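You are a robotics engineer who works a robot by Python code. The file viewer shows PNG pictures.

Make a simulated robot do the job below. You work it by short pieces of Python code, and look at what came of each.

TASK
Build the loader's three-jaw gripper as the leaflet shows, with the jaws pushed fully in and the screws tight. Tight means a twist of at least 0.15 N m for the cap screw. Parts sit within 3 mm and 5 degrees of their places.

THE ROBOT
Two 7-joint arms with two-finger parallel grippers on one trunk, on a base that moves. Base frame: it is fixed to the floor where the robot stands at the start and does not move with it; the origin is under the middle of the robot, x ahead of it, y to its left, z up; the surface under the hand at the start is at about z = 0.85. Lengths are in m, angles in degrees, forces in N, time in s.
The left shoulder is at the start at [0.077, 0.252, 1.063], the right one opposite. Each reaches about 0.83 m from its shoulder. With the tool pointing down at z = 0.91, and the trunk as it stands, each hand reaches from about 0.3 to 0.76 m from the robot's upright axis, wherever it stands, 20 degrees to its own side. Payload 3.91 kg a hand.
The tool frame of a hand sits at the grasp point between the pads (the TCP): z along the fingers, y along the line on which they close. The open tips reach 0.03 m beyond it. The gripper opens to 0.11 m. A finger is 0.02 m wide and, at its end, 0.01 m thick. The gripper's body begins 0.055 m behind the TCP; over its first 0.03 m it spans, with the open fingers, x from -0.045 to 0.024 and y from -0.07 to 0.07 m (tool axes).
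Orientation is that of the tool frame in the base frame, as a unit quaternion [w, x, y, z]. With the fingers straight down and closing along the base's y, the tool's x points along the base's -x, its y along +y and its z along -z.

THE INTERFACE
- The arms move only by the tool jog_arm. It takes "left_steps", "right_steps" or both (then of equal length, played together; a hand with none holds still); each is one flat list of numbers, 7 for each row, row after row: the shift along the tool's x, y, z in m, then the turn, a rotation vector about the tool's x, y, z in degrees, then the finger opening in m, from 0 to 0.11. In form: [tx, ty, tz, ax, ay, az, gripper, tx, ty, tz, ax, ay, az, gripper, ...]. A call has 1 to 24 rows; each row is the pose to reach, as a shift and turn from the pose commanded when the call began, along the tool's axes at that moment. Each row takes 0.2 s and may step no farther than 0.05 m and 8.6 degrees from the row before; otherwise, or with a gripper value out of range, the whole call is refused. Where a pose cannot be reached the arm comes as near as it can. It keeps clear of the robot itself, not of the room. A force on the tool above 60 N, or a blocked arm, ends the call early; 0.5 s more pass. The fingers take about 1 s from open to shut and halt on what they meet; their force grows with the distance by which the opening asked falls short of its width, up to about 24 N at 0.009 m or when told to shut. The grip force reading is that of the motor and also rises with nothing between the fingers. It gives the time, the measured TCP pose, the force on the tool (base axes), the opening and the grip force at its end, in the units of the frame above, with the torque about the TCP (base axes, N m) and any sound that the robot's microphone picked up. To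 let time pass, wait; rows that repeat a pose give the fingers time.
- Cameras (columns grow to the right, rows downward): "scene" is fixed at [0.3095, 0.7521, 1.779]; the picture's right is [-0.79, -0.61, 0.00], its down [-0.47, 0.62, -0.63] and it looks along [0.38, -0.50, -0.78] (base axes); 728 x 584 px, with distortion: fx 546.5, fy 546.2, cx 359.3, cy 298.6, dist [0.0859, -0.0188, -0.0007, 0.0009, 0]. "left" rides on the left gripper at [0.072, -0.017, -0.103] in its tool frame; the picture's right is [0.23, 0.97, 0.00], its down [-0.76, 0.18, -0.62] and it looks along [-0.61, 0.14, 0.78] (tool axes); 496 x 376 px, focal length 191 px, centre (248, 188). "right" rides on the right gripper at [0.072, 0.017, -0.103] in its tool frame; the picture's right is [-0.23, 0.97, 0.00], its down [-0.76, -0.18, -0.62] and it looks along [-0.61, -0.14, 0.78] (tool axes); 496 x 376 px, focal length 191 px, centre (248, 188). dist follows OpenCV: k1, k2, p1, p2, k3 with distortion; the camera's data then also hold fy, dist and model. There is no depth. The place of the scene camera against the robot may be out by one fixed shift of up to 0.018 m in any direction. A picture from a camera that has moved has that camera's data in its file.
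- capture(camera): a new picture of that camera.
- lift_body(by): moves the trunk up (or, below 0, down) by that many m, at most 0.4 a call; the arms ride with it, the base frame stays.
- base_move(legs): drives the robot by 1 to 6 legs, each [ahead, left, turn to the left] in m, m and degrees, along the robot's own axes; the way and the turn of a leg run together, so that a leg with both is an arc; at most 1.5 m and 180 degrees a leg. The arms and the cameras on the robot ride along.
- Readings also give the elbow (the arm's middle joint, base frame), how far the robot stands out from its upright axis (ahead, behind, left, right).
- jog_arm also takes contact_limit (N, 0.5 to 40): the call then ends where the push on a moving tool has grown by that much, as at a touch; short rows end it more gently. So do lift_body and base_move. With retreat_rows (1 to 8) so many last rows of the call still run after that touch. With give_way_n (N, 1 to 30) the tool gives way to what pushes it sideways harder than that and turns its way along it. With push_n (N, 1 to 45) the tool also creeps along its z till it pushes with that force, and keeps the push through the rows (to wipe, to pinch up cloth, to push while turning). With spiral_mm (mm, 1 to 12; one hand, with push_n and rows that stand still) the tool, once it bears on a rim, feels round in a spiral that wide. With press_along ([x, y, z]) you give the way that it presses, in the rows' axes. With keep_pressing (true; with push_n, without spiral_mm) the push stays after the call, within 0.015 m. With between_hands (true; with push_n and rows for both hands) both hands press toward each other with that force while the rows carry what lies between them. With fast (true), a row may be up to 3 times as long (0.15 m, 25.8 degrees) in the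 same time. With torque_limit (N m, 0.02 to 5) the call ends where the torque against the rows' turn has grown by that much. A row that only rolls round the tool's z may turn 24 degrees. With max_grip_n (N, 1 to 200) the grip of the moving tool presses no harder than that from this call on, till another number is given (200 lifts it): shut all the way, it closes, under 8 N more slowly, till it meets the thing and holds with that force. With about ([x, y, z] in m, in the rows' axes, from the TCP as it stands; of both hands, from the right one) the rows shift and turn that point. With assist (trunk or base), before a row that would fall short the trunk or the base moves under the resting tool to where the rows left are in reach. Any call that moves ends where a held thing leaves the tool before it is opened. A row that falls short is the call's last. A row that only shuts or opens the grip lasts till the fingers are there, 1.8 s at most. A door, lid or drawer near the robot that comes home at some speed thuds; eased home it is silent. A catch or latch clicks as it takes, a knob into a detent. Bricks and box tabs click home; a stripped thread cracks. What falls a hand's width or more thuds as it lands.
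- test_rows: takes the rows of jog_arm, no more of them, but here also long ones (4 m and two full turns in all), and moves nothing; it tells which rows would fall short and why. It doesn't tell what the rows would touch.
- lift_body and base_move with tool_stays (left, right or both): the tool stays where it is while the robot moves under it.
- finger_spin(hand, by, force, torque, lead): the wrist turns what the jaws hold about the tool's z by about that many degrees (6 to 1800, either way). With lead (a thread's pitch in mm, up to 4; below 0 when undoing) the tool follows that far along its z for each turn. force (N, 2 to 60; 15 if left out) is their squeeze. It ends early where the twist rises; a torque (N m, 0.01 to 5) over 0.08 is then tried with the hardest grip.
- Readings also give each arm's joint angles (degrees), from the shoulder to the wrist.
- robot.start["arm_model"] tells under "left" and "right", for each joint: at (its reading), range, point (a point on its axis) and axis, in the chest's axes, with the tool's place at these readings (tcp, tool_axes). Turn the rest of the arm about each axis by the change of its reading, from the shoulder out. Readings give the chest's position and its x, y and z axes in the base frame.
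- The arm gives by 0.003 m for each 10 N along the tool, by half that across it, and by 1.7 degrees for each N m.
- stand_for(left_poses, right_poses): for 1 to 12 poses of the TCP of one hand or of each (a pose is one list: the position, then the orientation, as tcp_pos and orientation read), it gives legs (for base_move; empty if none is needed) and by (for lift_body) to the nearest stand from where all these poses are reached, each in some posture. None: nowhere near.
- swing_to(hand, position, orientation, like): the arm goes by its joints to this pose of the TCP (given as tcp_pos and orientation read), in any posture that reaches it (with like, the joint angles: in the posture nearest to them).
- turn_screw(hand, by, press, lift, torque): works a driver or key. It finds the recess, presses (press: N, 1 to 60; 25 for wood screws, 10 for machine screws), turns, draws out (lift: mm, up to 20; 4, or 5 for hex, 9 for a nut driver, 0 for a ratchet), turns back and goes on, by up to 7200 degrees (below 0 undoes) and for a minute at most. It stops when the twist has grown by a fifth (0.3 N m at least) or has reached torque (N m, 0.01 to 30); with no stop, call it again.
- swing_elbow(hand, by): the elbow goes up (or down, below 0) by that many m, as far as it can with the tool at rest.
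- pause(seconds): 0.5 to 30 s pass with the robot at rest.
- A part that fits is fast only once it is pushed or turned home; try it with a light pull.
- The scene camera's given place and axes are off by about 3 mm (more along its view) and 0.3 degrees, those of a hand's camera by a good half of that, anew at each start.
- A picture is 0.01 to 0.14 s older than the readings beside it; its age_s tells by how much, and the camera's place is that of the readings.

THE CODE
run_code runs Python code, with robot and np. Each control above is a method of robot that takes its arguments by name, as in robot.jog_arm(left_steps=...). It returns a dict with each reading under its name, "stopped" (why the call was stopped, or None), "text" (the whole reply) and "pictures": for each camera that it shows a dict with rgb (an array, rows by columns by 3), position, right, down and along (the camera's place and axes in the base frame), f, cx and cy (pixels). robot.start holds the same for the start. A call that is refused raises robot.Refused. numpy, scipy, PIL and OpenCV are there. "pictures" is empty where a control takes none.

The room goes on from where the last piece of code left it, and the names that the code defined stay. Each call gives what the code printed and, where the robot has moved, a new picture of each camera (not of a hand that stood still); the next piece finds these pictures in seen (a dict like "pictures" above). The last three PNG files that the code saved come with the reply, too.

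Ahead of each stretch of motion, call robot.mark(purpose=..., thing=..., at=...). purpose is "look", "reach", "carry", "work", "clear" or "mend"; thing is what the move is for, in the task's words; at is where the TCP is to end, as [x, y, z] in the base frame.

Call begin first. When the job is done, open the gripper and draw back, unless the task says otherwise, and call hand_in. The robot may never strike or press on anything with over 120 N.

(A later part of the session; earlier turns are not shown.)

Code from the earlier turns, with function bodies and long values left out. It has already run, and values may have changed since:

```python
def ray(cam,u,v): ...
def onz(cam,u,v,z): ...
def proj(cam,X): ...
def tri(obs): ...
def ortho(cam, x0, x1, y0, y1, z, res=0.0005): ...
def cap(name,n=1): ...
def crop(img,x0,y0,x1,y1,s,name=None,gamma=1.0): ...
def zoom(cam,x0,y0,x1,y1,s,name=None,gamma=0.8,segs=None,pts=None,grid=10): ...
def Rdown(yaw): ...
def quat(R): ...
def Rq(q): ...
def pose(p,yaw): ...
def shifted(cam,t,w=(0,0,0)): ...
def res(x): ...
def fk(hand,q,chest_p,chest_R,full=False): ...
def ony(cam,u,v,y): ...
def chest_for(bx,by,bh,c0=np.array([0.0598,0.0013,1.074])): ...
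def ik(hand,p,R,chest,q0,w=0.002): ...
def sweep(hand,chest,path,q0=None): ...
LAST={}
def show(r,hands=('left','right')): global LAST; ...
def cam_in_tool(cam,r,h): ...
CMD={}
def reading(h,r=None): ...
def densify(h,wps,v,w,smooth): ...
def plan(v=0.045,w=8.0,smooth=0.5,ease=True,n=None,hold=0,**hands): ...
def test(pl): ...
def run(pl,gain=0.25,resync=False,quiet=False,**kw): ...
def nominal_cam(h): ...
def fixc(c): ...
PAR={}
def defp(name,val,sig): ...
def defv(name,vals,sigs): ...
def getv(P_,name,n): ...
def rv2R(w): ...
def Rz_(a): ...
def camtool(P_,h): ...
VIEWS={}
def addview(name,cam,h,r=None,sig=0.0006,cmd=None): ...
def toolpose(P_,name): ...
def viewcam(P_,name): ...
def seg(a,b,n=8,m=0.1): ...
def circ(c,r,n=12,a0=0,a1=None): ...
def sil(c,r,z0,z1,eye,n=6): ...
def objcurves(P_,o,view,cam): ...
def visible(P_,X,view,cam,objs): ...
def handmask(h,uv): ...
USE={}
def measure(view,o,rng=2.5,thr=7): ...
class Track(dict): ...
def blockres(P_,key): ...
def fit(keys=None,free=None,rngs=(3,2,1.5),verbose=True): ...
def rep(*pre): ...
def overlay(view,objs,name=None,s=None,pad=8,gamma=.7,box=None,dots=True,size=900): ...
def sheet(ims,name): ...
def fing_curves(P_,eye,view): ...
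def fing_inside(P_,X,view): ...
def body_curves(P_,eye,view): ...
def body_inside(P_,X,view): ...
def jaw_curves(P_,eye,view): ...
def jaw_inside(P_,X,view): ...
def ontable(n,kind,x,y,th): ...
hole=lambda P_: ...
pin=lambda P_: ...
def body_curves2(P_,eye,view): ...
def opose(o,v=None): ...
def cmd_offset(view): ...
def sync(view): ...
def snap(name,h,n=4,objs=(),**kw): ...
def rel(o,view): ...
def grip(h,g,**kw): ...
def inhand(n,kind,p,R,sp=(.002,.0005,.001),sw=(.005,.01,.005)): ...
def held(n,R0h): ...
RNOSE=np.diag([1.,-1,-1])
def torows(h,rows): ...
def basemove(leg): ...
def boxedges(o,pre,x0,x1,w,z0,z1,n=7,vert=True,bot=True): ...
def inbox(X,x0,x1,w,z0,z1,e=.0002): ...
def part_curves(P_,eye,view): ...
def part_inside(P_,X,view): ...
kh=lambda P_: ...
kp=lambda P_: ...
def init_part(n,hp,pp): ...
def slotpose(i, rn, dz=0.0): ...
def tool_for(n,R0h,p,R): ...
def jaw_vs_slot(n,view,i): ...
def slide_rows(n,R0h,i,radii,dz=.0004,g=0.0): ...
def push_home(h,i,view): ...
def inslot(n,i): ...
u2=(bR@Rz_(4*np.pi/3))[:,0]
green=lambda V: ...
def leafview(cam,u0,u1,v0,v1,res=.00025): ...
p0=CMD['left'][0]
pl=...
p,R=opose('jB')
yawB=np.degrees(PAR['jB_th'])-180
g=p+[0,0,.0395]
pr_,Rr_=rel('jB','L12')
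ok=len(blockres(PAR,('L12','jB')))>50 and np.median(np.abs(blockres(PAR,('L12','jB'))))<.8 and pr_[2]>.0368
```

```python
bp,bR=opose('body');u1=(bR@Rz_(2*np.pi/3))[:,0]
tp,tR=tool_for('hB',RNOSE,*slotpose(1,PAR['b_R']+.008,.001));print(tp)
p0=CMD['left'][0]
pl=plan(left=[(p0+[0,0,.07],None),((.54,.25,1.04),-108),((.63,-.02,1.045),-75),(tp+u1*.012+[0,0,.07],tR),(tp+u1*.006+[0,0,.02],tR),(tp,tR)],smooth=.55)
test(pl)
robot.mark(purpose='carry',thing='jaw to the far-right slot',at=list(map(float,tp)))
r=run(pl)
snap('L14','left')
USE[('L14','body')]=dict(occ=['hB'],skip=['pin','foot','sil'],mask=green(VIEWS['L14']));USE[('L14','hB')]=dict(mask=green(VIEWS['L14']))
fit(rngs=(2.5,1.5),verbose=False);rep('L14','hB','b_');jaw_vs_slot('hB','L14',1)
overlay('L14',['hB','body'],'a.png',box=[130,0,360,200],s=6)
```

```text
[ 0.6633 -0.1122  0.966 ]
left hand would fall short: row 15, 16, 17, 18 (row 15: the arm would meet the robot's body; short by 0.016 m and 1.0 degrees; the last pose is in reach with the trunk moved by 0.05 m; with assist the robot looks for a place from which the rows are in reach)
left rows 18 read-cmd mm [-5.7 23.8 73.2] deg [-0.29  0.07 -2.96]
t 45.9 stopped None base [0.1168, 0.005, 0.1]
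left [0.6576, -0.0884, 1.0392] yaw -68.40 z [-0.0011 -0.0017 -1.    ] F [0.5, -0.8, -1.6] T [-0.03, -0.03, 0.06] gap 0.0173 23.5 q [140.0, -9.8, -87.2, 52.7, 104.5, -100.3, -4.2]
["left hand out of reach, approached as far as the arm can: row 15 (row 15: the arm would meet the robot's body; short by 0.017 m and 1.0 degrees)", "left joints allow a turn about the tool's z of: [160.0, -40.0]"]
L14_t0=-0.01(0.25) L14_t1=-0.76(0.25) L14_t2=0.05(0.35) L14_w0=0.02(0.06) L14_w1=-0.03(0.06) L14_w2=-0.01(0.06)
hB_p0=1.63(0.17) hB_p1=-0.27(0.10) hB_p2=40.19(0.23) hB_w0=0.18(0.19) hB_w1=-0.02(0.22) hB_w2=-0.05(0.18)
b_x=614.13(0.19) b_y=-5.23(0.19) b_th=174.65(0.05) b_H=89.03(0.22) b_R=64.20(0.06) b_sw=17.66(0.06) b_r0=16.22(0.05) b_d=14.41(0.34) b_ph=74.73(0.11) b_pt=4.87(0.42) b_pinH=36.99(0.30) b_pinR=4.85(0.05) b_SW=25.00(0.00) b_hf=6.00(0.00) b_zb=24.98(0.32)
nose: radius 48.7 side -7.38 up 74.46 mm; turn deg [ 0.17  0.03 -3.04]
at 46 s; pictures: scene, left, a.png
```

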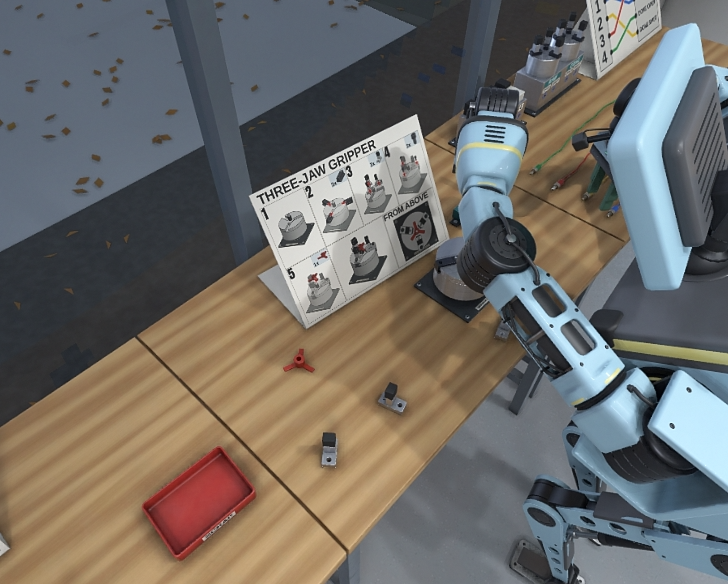

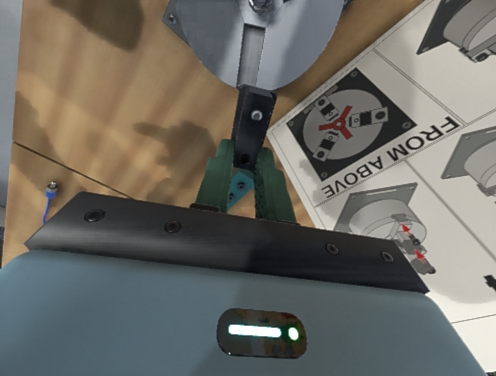

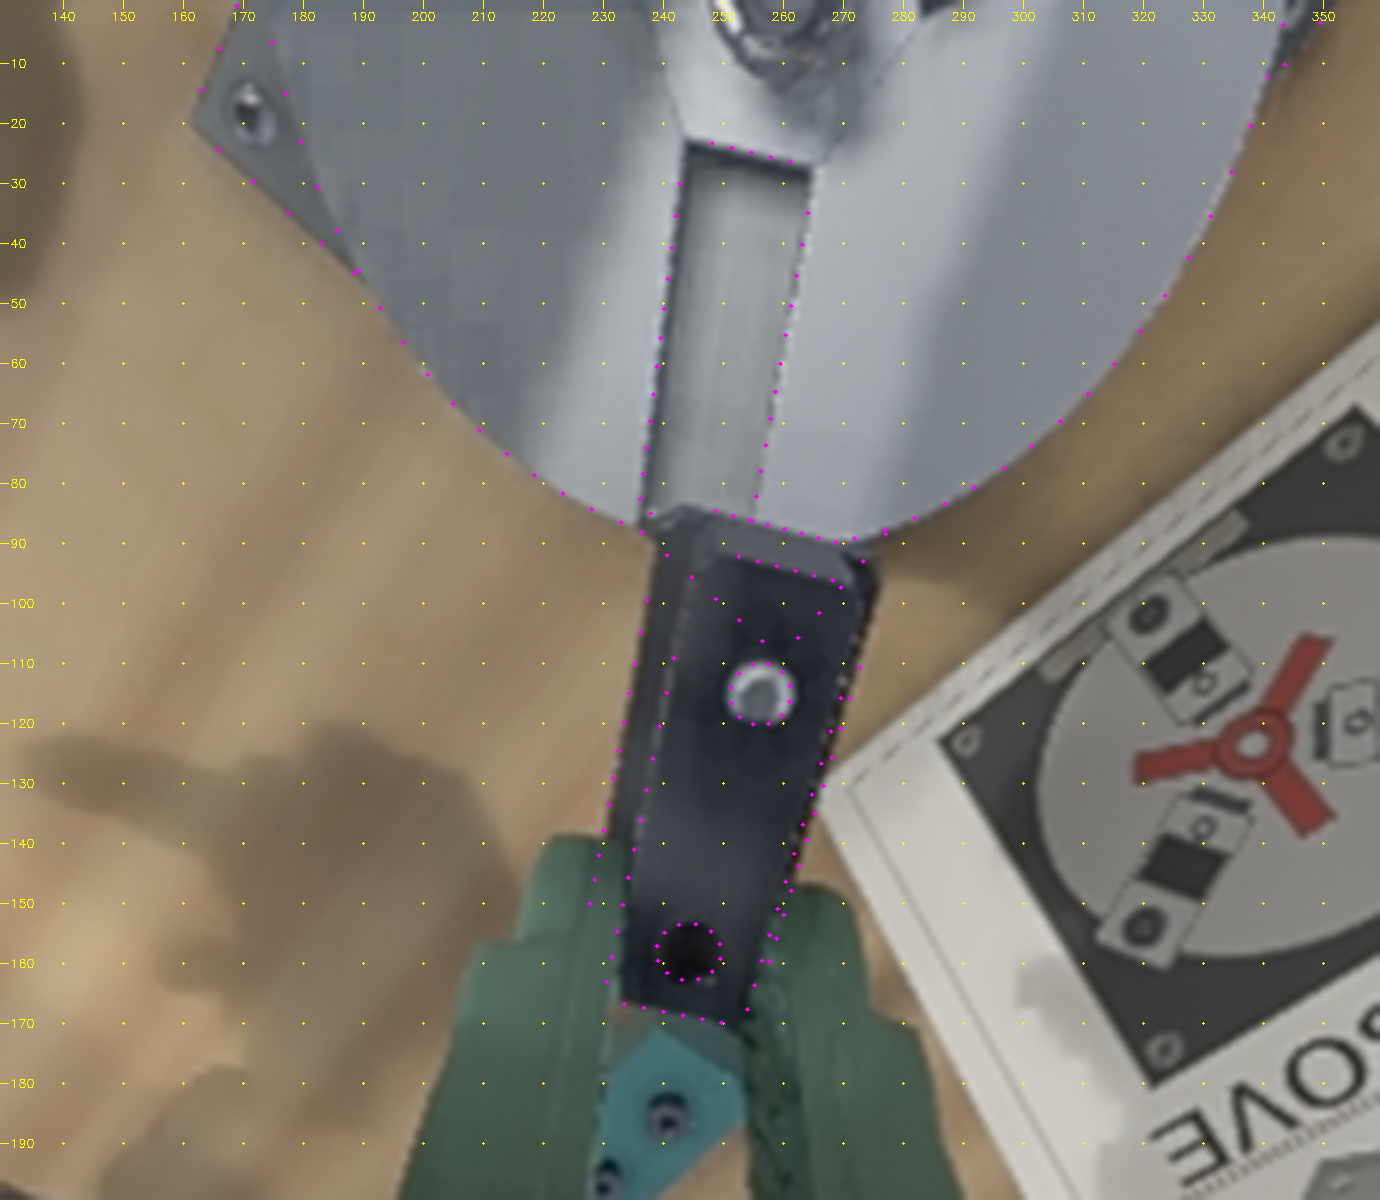

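```python
sync('L14')
def test(pl,verbose=True):
    t=robot.test_rows(**{h+'_steps':torows(h,rows[:24]) for h,rows in pl.items()})['text']
    if verbose: print(t)
    return t.strip()=='every row is in reach'
def go(pl,**kw):
    if not test(pl): raise RuntimeError('not in reach')
    return run(pl,**kw)
def pz(p,R): return [float(a) for a in list(p)+quat(R)]
print(LAST['text'])
print(robot.stand_for(left_poses=[pz(tp,tR),pz(tp+u1*.008+[0,0,.04],tR)])['text'])
pl=plan(left=[(tp+u1*.005+[0,0,.045],tR),(tp+u1*.004+[0,0,.015],tR),(tp,tR)],v=.03,smooth=.4)
test(pl)
test(plan(left=[(tp+u1*.02,tR)]))
test(plan(left=[(tp-u1*.02,tR)]))
```

```text
sync mm [-3.82 17.79 55.29] deg [-0.13 -0.03 -2.26]
t: 45.9
left_tcp_pos: [0.6576, -0.0884, 1.0392]
left_orientation: [0.0, 0.562, 0.827, -0.001]
left_wrist_force: [0.5, -0.8, -1.6]
left_wrist_torque: [-0.03, -0.03, 0.06]
left_finger_gap: 0.0173
left_finger_force: 23.5
left_joint angles: [140.0, -9.8, -87.2, 52.7, 104.5, -100.3, -4.2]
left_elbow: [0.5004, 0.1688, 1.1684]
left hand out of reach, approached as far as the arm can: row 15 (row 15: the arm would meet the robot's body; short by 0.017 m and 1.0 degrees)
right_tcp_pos: [0.4583, -0.2495, 1.0404]
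right_orientation: [0.002, 0.907, 0.42, 0.001]
right_wrist_force: [0.0, -0.2, 0.3]
right_wrist_torque: [-0.03, 0.03, -0.05]
right_finger_gap: 0.0449
right_finger_force: 0.1
right_joint angles: [147.6, 62.3, -82.7, 133.1, -60.5, 102.9, 25.4]
right_elbow: [0.3585, -0.5328, 1.1454]
left joints allow a turn about the tool's z of: [160.0, -40.0]
trunk travel left (down, up): [-0.334, 0.181]
robot x, y, heading: [0.1168, 0.005, 0.1]
stands out: [0.601, 0.311, 0.316, 0.597]
chest position: [0.1769, 0.0031, 1.0771]
chest axes: [[0.8476, 0.0007, -0.5306], [-0.0011, 1.0, -0.0005], [0.5306, 0.001, 0.8476]]
legs: [[0.075, -0.075, 0.0]]
by: 0.0
left hand would fall short: row 1, 2, 3, 4, 5 (row 1: the arm would meet the robot's body; short by 0.012 m and 1.0 degrees; another posture of the arm reaches the last pose; with assist the robot looks for a place from which the rows are in reach)
left hand would fall short: row 1, 2, 3, 4 (row 1: the arm would meet the robot's body; short by 0.016 m and 1.0 degrees; no clear posture reaches the last pose from here; it does with the base 0.1 m ahead and 0.0 to the left; it does with the tool turned by [-5.0, -14.0, 0.0] degrees about the base axes; with assist the robot looks for a place from which the rows are in reach)
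every row is in reach
at 46 s; pictures: scene
```

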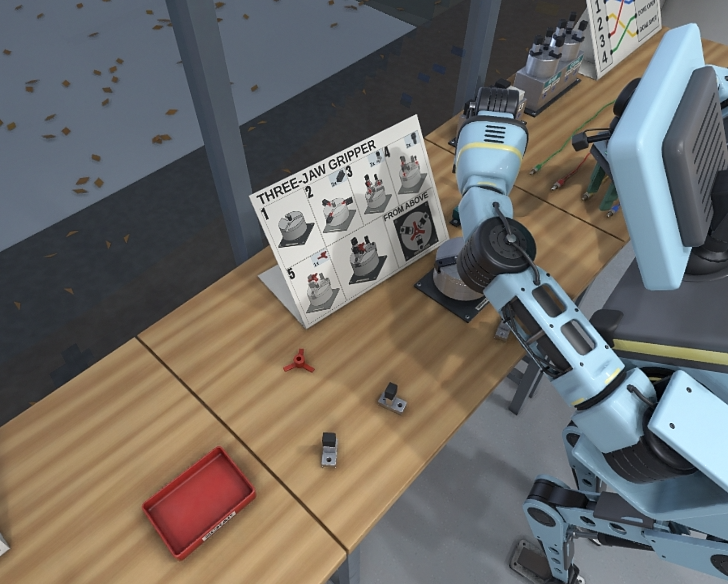

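```python
def inrobot(cam,b):
    Q=Rz_(-np.radians(b[2]));c=dict(cam);c['position']=Q@(np.array(cam['position'])-[b[0],b[1],0])
    for a in('right','down','along'): c[a]=Q@np.array(cam[a])
    return c
Sc=viewcam(PAR,'S0');A=inrobot(Sc,(.2446,.0745,-9.9));B=inrobot(Sc,(.1168,.005,.1))
print('head',tri([(A,478,107),(B,610,152)]),tri([(A,528,256),(B,647,288)]),'chest',tri([(A,484,293),(B,589,320)]))
for bx,by in [(.117,.005),(.15,-.015),(.16,-.02),(.17,-.02)]:
    ch=chest_for(bx,by,0,np.array([.06,-.002,1.077]));print('base',bx,by)
    for h,p,yaw in [('left',tp+u1*.008+[0,0,.03],-65),('left',(.76,.37,.89),-60),('right',(.649,.043,1.10),-125),('right',(.637,.027,1.02),-125),('right',(.715,-.3,1.06),-185),('right',(.555,0,1.1),-5),('right',(.48,.045,.92),-78),('left',(.575,0,1.03),-5)]:
        q0=np.array([140,30,-85,90,100,-100,0.]) if h=='left' else np.array([145,30,-90,90,-70,90,-130-yaw])
        q,e_,el=ik(h,np.array(p),Rdown(yaw),ch,q0);print('  ',h,np.round(p,3),np.round(q),'%.3f'%e_)
```

```text
head (array([0.2865, 0.1863, 1.4167]), [array([-0.69,  1.86]), array([ 0.84, -1.99])]) (array([0.1801, 0.1483, 1.2205]), [array([ 0.63, -1.28]), array([-0.46,  1.39])]) chest (array([0.2199, 0.1656, 1.1247]), [array([ 1.92, -4.66]), array([-1.34,  5.12])])
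base 0.117 0.005
   left [ 0.667 -0.119  0.996] [135. -16. -87.  45. 100. -98.  -3.] 0.000
   left [0.76 0.37 0.89] [125.  41. -93.  63.  92. -90. -39.] 0.000
   right [0.649 0.043 1.1  ] [149.  -1. -92.  60. -65. 101.   8.] 0.000
   right [0.637 0.027 1.02 ] [144.   6. -95.  76. -69.  92.  15.] 0.000
   right [ 0.715 -0.3    1.06 ] [146.  39. -97.  71. -75. 103.  38.] 0.000
   right [0.555 0.    1.1  ] [155.  13. -91.  91. -58.  96. -96.] 0.000
   right [0.48  0.045 0.92 ] [140.   6. -98. 111. -75.  78.  -0.] 0.000
   left [0.575 0.    1.03 ] [145.  13. -91.  93. 112. -93.  76.] 0.000
base 0.15 -0.015
   left [ 0.667 -0.119  0.996] [135.  -8. -87.  63. 101. -97.   7.] 0.000
   left [0.76 0.37 0.89] [126.  49. -93.  73.  92. -90. -36.] 0.000
   right [0.649 0.043 1.1  ] [151.  -2. -91.  66. -63. 100.  14.] 0.000
   right [0.637 0.027 1.02 ] [145.   4. -95.  81. -67.  91.  21.] 0.000
   right [ 0.715 -0.3    1.06 ] [147.  42. -96.  82. -73. 103.  46.] 0.000
   right [0.555 0.    1.1  ] [156.  11. -90.  94. -56.  94. -90.] 0.000
   right [0.48  0.045 0.92 ] [142.   2. -98. 113. -74.  77.   6.] 0.000
   left [0.575 0.    1.03 ] [147.  17. -91. 103. 115. -91.  80.] 0.000
base 0.16 -0.02
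   left [ 0.667 -0.119  0.996] [136.  -6. -87.  67. 102. -97.   9.] 0.000
   left [0.76 0.37 0.89] [126.  51. -93.  76.  92. -90. -35.] 0.000
   right [0.649 0.043 1.1  ] [151.  -2. -91.  67. -62.  99.  16.] 0.000
   right [0.637 0.027 1.02 ] [145.   4. -95.  83. -67.  90.  23.] 0.000
   right [ 0.715 -0.3    1.06 ] [147.  43. -96.  85. -73. 103.  48.] 0.000
   right [0.555 0.    1.1  ] [157.  10. -90.  95. -55.  93. -89.] 0.000
   right [0.48  0.045 0.92 ] [142.   1. -97. 113. -74.  76.   7.] 0.000
   left [0.575 0.    1.03 ] [148.  18. -92. 105. 115. -90.  82.] 0.000
base 0.17 -0.02
   left [ 0.667 -0.119  0.996] [136.  -5. -87.  70. 102. -97.  11.] 0.000
   left [0.76 0.37 0.89] [126.  53. -93.  79.  92. -90. -34.] 0.000
   right [0.649 0.043 1.1  ] [152.  -1. -91.  70. -62.  99.  18.] 0.000
   right [0.637 0.027 1.02 ] [146.   4. -94.  85. -66.  90.  24.] 0.000
   right [ 0.715 -0.3    1.06 ] [147.  45. -96.  88. -72. 103.  49.] 0.000
   right [0.555 0.    1.1  ] [158.  10. -90.  97. -54.  92. -87.] 0.000
   right [0.48  0.045 0.92 ] [143.   0. -97. 114. -74.  76.   9.] 0.000
   left [0.575 0.    1.03 ] [149.  18. -92. 107. 116. -89.  83.] 0.000
at 46 s; pictures: none, as the robot has not moved
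```

```python
robot.mark(purpose='carry',thing='jaw to the far-right slot',at=list(map(float,tp)))
r=basemove([.04,-.025,0])
snap('L15','left');sync('L15');CMD['right'][0]=reading('right')[0]
pl=plan(left=[(tp+u1*.004+[0,0,.025],tR),(tp,tR)],v=.03,smooth=.4)
r=go(pl)
snap('L16','left')
USE[('L16','body')]=dict(occ=['hB'],skip=['pin','foot','sil'],mask=green(VIEWS['L16']));USE[('L16','hB')]=dict(mask=green(VIEWS['L16']))
fit(rngs=(2.5,1.5),verbose=False);rep('L16','hB','b_');jaw_vs_slot('hB','L16',1)
overlay('L16',['hB','body'],'a.png',box=[130,0,360,200],s=6)
```

```text
left read-cmd [-1.7 -0.8 -0.3]
right read-cmd [-3.8 -0.7 -0.8]
t 47.1 stopped None base [0.159, -0.0202, 0.2]
left [0.6987, -0.1135, 1.0393] yaw -68.56 z [-0.0011 -0.0017 -1.    ] F [0.2, 0.0, -1.4] T [-0.02, -0.01, 0.0] gap 0.0173 24.0 q [140.0, -9.7, -87.2, 52.8, 104.5, -100.4, -4.3]
right [0.4984, -0.2753, 1.0393] yaw -130.31 z [ 0.0027 -0.001  -1.    ] F [1.1, -0.7, -0.6] T [0.01, 0.01, -0.01] gap 0.0449 0.0 q [147.6, 62.3, -82.7, 133.1, -60.5, 102.9, 25.4]
sync mm [-1.99  0.05  1.03] deg [-0.05  0.1  -0.19]
every row is in reach
left rows 5 read-cmd mm [-0.2 -0.9 -0.8] deg [ 0.06 -0.03 -0.16]
t 48.6 stopped None base [0.1592, -0.0203, 0.2]
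left [0.6631, -0.1131, 0.9652] yaw -65.60 z [ 0.0005  0.0044 -1.    ] F [-0.2, 0.7, -1.7] T [-0.02, -0.04, 0.0] gap 0.0173 24.1 q [135.0, -4.4, -90.7, 70.5, 102.5, -92.9, 9.4]
["left joints allow a turn about the tool's z of: [180.0, -170.0]"]
L16_t0=0.27(0.23) L16_t1=0.06(0.22) L16_t2=-0.32(0.37) L16_w0=0.02(0.06) L16_w1=-0.01(0.07) L16_w2=-0.02(0.06)
hB_p0=1.67(0.17) hB_p1=-0.23(0.09) hB_p2=40.25(0.23) hB_w0=0.18(0.18) hB_w1=0.09(0.20) hB_w2=-0.08(0.16)
b_x=614.10(0.18) b_y=-5.24(0.18) b_th=174.65(0.05) b_H=89.01(0.22) b_R=64.19(0.06) b_sw=17.74(0.05) b_r0=16.22(0.05) b_d=14.41(0.33) b_ph=74.76(0.11) b_pt=4.82(0.41) b_pinH=37.01(0.29) b_pinR=4.84(0.05) b_SW=25.00(0.00) b_hf=6.00(0.00) b_zb=24.92(0.32)
nose: radius 71.9 side 0.14 up 0.27 mm; turn deg [ 0.05 -0.37 -0.22]
at 49 s; pictures: scene, right, left, a.png
```

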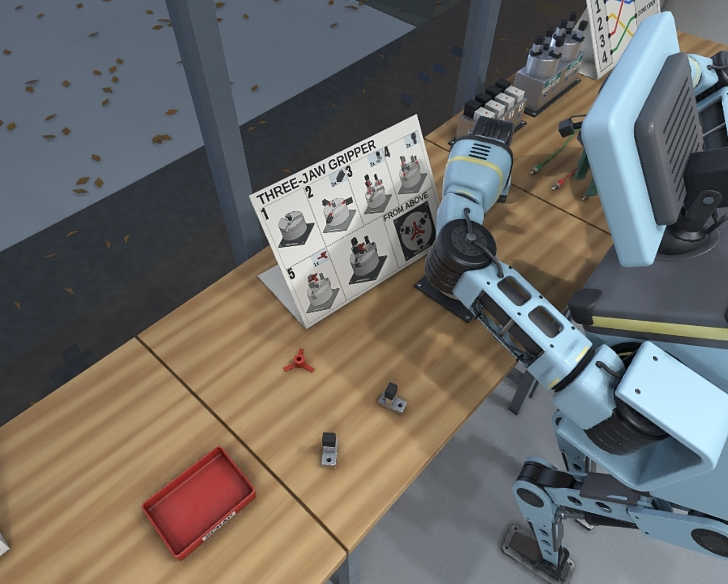

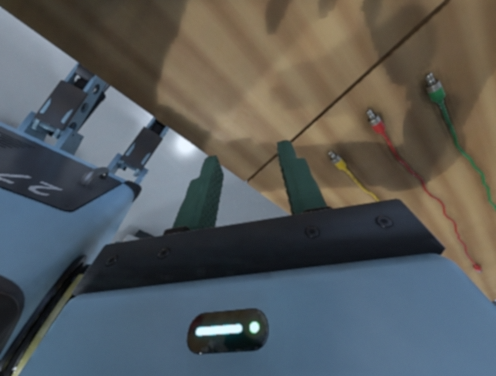

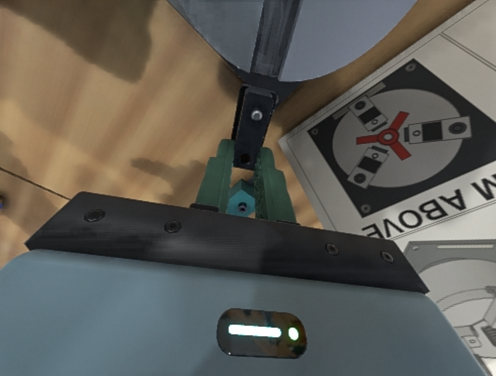

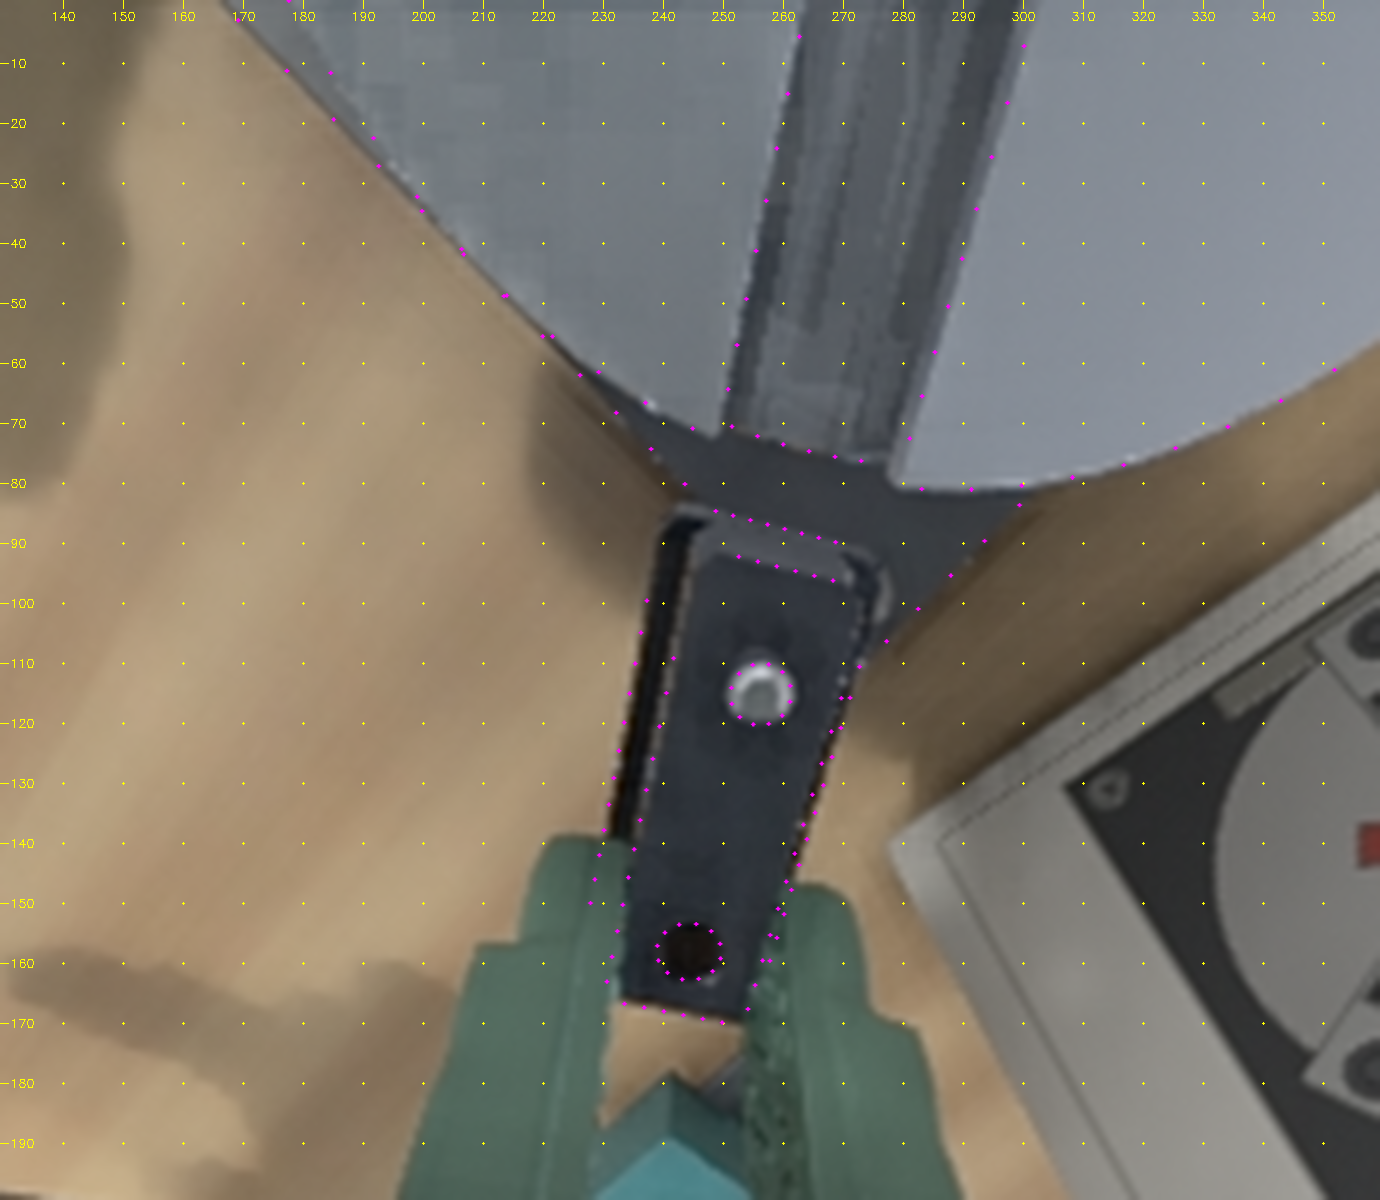

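```python
sync('L16')
rows=slide_rows('hB',RNOSE,1,[.069,.066,.063,.059,.054,.049,.044,.039,.035,.033],dz=.0006)
r=go({'left':rows},contact_limit=8,gain=0)
snap('L17','left')
USE[('L17','body')]=dict(occ=['hB'],skip=['foot','sil','floor'],mask=green(VIEWS['L17']));USE[('L17','hB')]=dict(only=['pin','tailtop','hole'],occ=['body'])
fit(rngs=(2.5,1.5),verbose=False);jaw_vs_slot('hB','L17',1)
overlay('L17',['hB','body'],'a.png',box=[130,0,360,200],s=6)
if r['stopped'] is None and np.linalg.norm(r['left_wrist_force'])<8:
    sync('L17');push_home('left',1,'L17')
    snap('L18','left');inslot('J1',1)
    overlay('L18',['J1','body'],'b.png',box=[130,0,360,200],s=6)
```

```text
sync mm [-0.38  0.42 -0.61] deg [ 0.11  0.01 -0.17]
every row is in reach
left rows 10 read-cmd mm [ 11.2 -26.6   0.3] deg [0.04 0.04 0.18]
t 50.2 stopped stopped in row 6 (left hand): the force on the tool changed by as much as was asked; the commanded pose now lies on the row's line, as far along as the tool got base [0.1591, -0.0202, 0.2]
left [0.658, -0.1029, 0.9661] yaw -65.25 z [ 0.0028  0.0006 -1.    ] F [0.9, -0.3, -1.0] T [-0.01, 0.01, -0.03] gap 0.0173 23.8 q [135.0, -2.1, -90.2, 74.2, 102.2, -92.7, 11.3]
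["left joints allow a turn about the tool's z of: [180.0, -170.0]", "stopped in row 6 (left hand): the force on the tool changed by as much as was asked; the commanded pose now lies on the row's line, as far along as the tool got"]
nose: radius 61.4 side 0.54 up 1.46 mm; turn deg [ 0.02 -0.03  0.22]
at 50 s; pictures: scene, left, a.png
```

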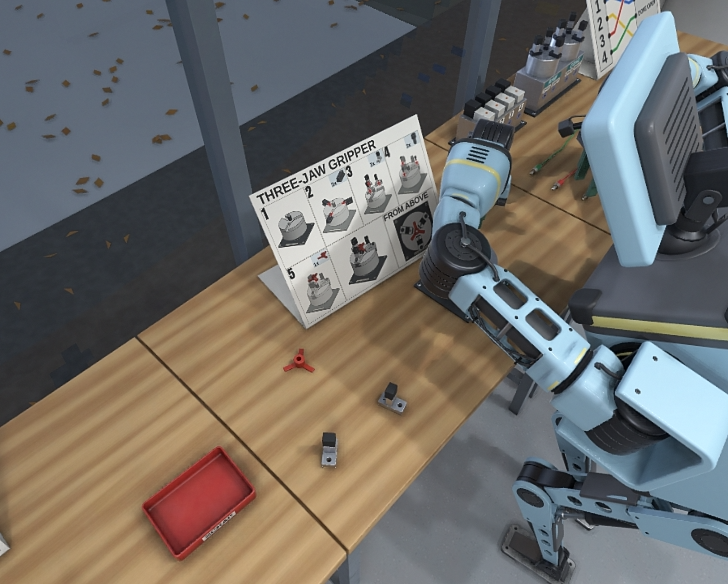

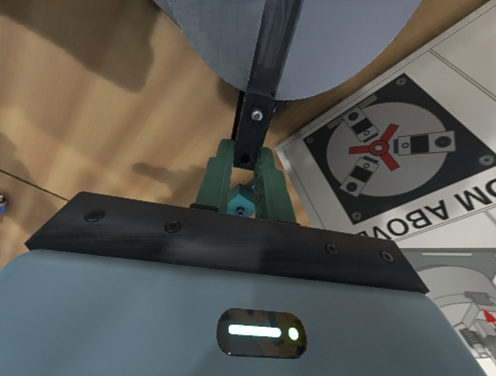

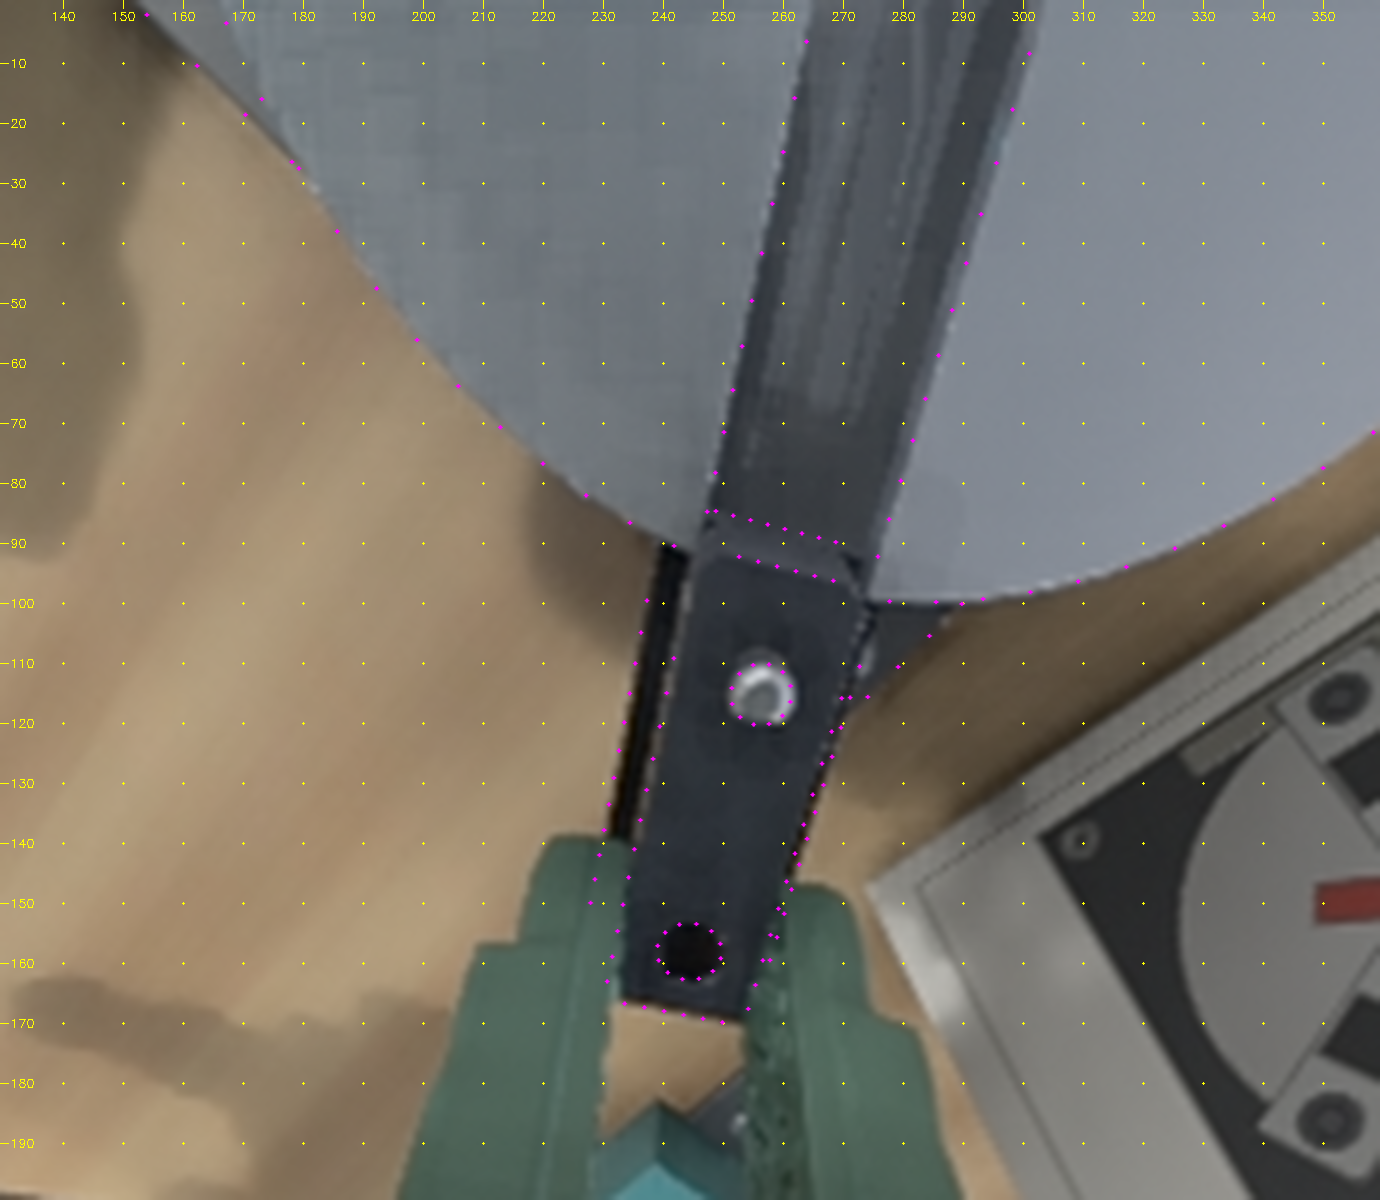

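```python
sync('L17')
rows=slide_rows('hB',RNOSE,1,[.062,.060,.058,.054,.049,.044,.039,.035,.033],dz=.0008)
robot.mark(purpose='carry',thing='jaw into the far-right slot',at=list(map(float,rows[-1][0])))
r=go({'left':rows},contact_limit=8,gain=0)
snap('L18','left')
USE[('L18','body')]=dict(occ=['hB'],skip=['foot','sil','floor'],mask=green(VIEWS['L18']));USE[('L18','hB')]=dict(only=['pin','tailtop','hole'],occ=['body'])
fit(rngs=(2.5,1.5),verbose=False);jaw_vs_slot('hB','L18',1)
overlay('L18',['hB','body'],'a.png',box=[130,0,360,200],s=6)
if r['stopped'] is None and np.linalg.norm(r['left_wrist_force'])<8:
    sync('L18');push_home('left',1,'L18')
    snap('L19','left');inslot('J1',1)
    overlay('L19',['J1','body'],'b.png',box=[130,0,360,200],s=6)
```

```text
sync mm [0.24 0.65 0.59] deg [ 0.   -0.03  0.22]
every row is in reach
left rows 9 read-cmd mm [ 0.7 -1.1  0.4] deg [-0.2   0.13  0.18]
t 52.3 stopped None base [0.1592, -0.0202, 0.2]
left [0.6474, -0.0774, 0.9664] yaw -65.25 z [ 0.0023 -0.0038 -1.    ] F [0.0, -1.1, 2.8] T [-0.04, 0.0, -0.03] gap 0.0173 24.1 q [134.8, 3.1, -89.6, 82.0, 102.1, -92.5, 14.0]
["left joints allow a turn about the tool's z of: [180.0, -180.0]"]
nose: radius 34.0 side 0.70 up 1.33 mm; turn deg [0.14 0.03 0.14]
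sync mm [-0.04 -1.05  0.57] deg [-0.14  0.06  0.14]
left rows 4 read-cmd mm [-0.2 -0.4 -1.8] deg [0.21 0.3  0.3 ]
t 54.9 stopped None base [0.1592, -0.0202, 0.2]
left [0.6565, -0.0995, 0.9648] yaw -65.00 z [-0.0017  0.0011 -1.    ] F [0.2, -0.6, 1.1] T [0.01, -0.01, 0.0] gap 0.0 18.6 q [134.3, -1.3, -89.6, 75.4, 101.6, -93.2, 11.8]
["left joints allow a turn about the tool's z of: [180.0, -170.0]"]
left rows 7 read-cmd mm [ 1.5 -2.2 -1.5] deg [-0.19 -0.12  0.04]
t 57.1 stopped stopped in row 7 (left hand): the force on the tool changed by as much as was asked; the commanded pose now lies on the row's line, as far along as the tool got base [0.1591, -0.0202, 0.2]
left [0.6468, -0.0765, 0.9651] yaw -65.25 z [ 0.0057 -0.006  -1.    ] F [0.8, -0.5, -0.6] T [-0.05, -0.01, -0.01] gap 0.0 18.9 q [134.1, 3.4, -88.8, 82.3, 101.3, -93.0, 14.0]
["left joints allow a turn about the tool's z of: [180.0, -160.0]", "stopped in row 7 (left hand): the force on the tool changed by as much as was asked; the commanded pose now lies on the row's line, as far along as the tool got"]
tool radius 0.07843508624461652
at 57 s; pictures: scene, left, a.png, b.png
```

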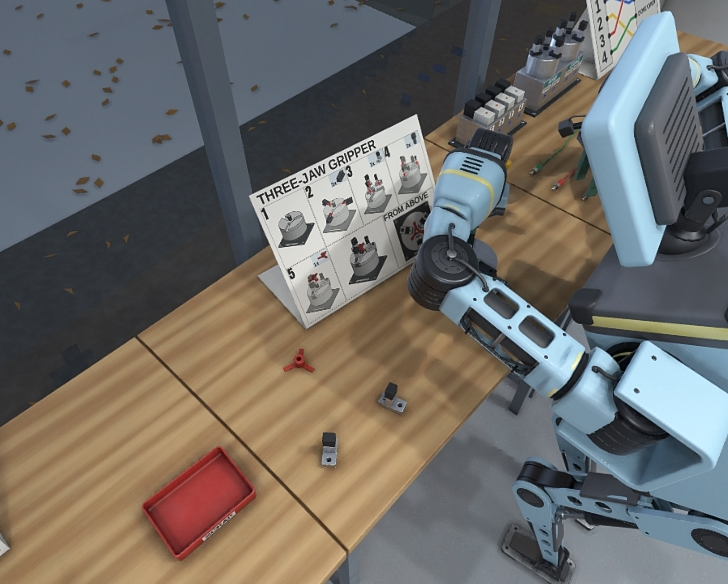

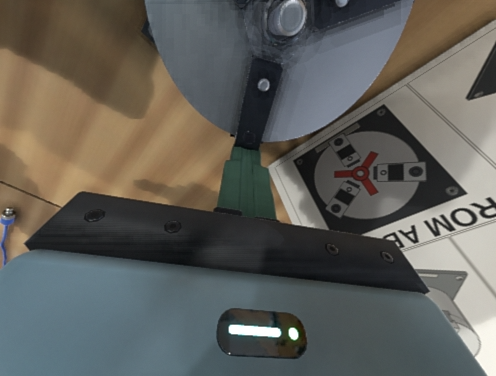

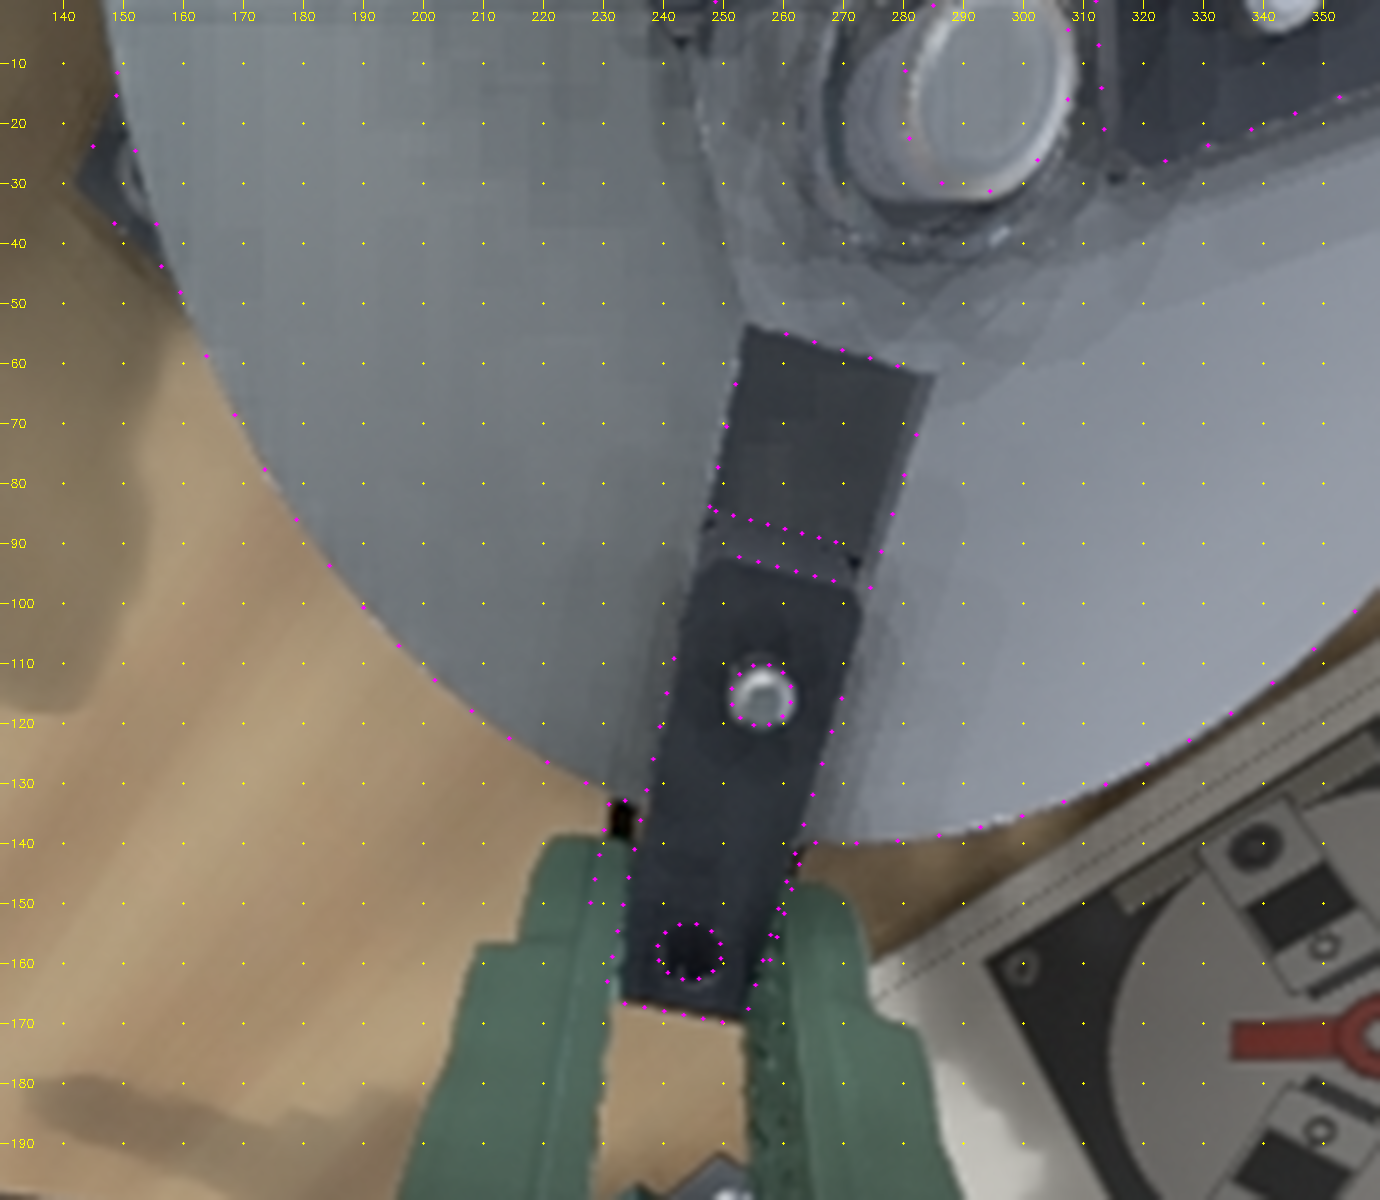

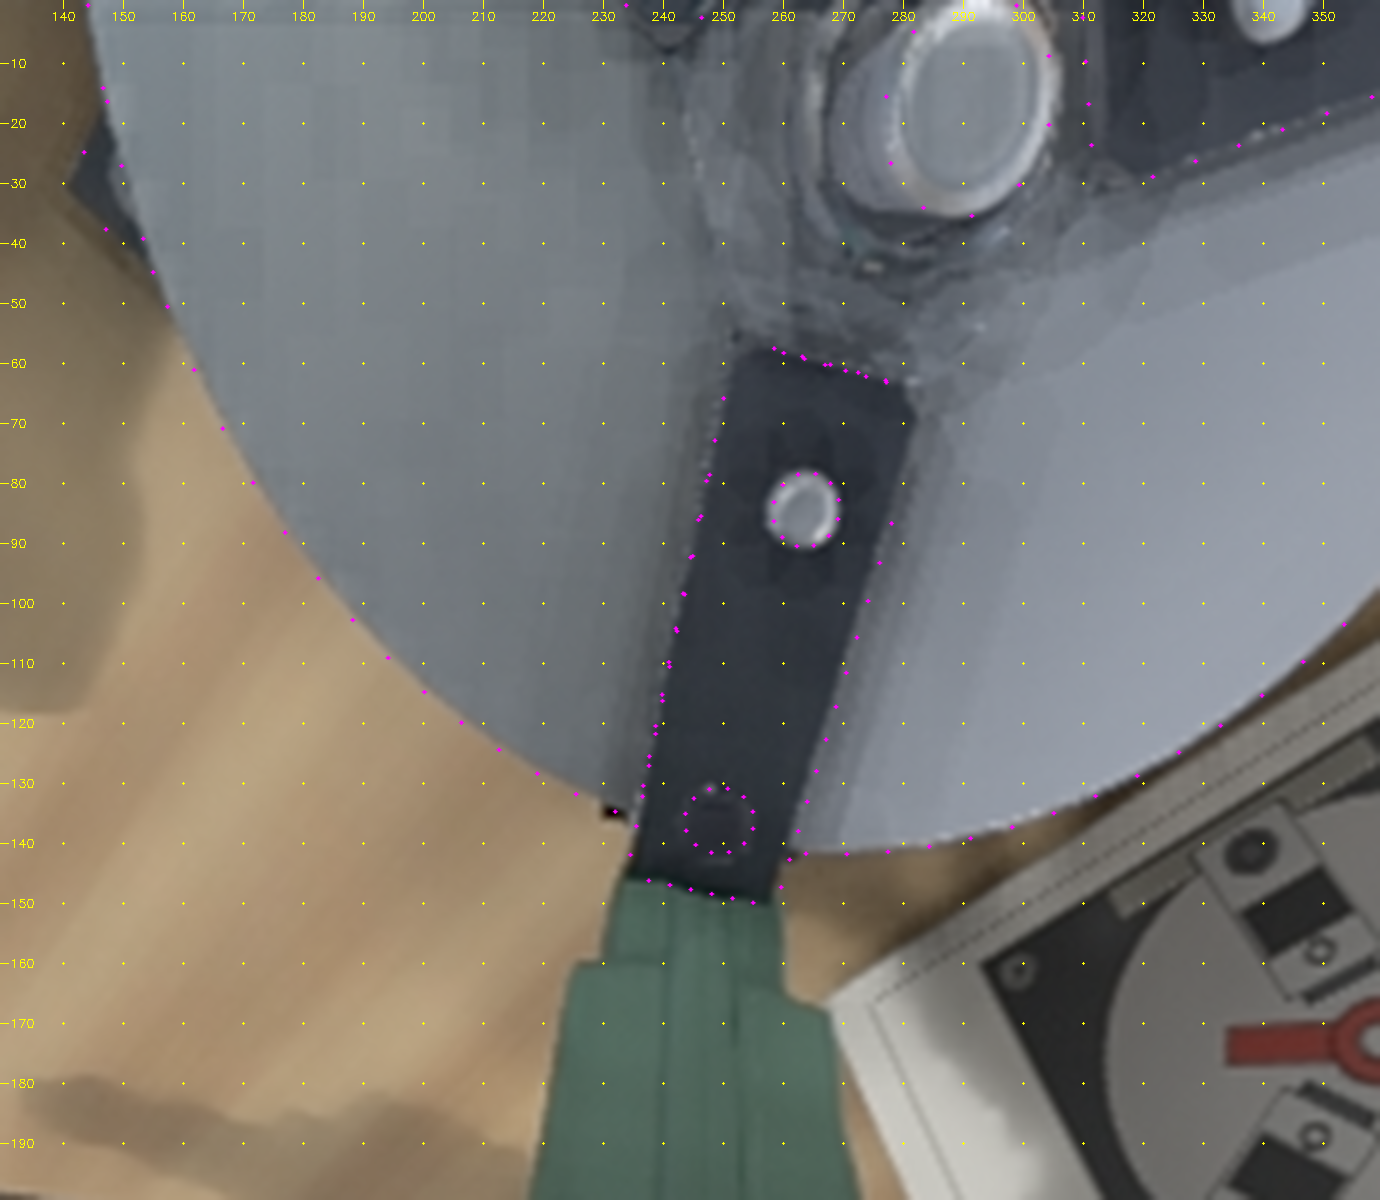

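```python
USE[('L19','body')]=dict(occ=['J1','J2','J0'],skip=['foot','sil','floor','slot','end'],mask=green(VIEWS['L19']));USE[('L19','J1')]=dict(only=['pin','tailtop','top','nosetop'],occ=['body'])
defp('b_d',.0133,.0002)
fit(rngs=(2,1.5),verbose=False);rep('b_','J0','J1','zt');sync('L19')
KX=(PAR['k_x0']+PAR['k_x1'])/2
def part_grasp(n,nose):
    p,R=opose(n);return p+R@np.array([KX,0,.068]),np.degrees(PAR[n+'_th'])-(180 if nose else 0)
g1,y1=part_grasp('f1',True);g3,y3=part_grasp('f3',False);print(g1,y1,g3,y3)
p0=CMD['left'][0];q0=CMD['right'][0]
pl=plan(left=[(p0+u1*.018+[0,0,.004],None,.002),(p0+u1*.018+[0,0,.075],None,.01),((.62,.1,1.045),-110,.03),(g1+[0,-.02,.085],y1,.044),(g1+[0,0,.045],y1,.042)],
        right=[(q0+[0,.05,0],-120),(g3+[0,-.08,.11],-88),(g3+[0,0,.045],y3,.042)],smooth=.55)
robot.mark(purpose='reach',thing='fingers',at=list(map(float,g3)))
r=go(pl)
snap('L20','left');snap('R9','right')
sheet([overlay('L20',['f1'],pad=30,size=800),overlay('R9',['f3'],pad=30,size=800)],'a.png')
```

```text
b_x=614.10(0.16) b_y=-5.20(0.16) b_th=174.64(0.05) b_H=88.87(0.21) b_R=64.18(0.06) b_sw=17.81(0.05) b_r0=16.19(0.05) b_d=13.53(0.16) b_ph=74.81(0.10) b_pt=4.55(0.41) b_pinH=37.22(0.27) b_pinR=4.85(0.04) b_SW=25.00(0.00) b_hf=6.00(0.00) b_zb=24.84(0.31)
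J0_r=16.21(0.12) J0_s=0.34(0.10)
J1_r=16.10(0.10) J1_s=-0.41(0.09)
zt=850.42(0.27)
sync mm [0.21 0.6  1.14] deg [-0.19 -0.12  0.07]
[0.5663 0.3326 0.9184] -169.00625451843993 [0.479  0.0451 0.9184] -77.64653536481617
every row is in reach
left rows 18 read-cmd mm [ 0.8 -0.2 -1.5] deg [ 0.22  0.14 -0.21]
right rows 18 read-cmd mm [2.2 0.4 0.1] deg [ 0.36 -0.29 -0.59]
t 61.4 stopped None base [0.1592, -0.0202, 0.2]
left [0.5671, 0.3324, 0.9619] yaw -169.22 z [-0.0024  0.0038 -1.    ] F [-0.1, 0.7, 0.4] T [-0.01, 0.05, 0.0] gap 0.0429 0.2 q [122.9, 73.8, -75.8, 122.8, 98.7, -102.9, -119.1]
right [0.4812, 0.0455, 0.9635] yaw -78.23 z [ 0.005   0.0062 -1.    ] F [-0.3, 0.0, 0.2] T [0.0, -0.01, -0.01] gap 0.0421 0.0 q [137.2, 2.0, -87.6, 111.3, -74.9, 86.9, 7.6]
["left joints allow a turn about the tool's z of: [50.0, -290.0]", "right joints allow a turn about the tool's z of: [180.0, -180.0]"]
at 61 s; pictures: scene, right, left, a.png
```

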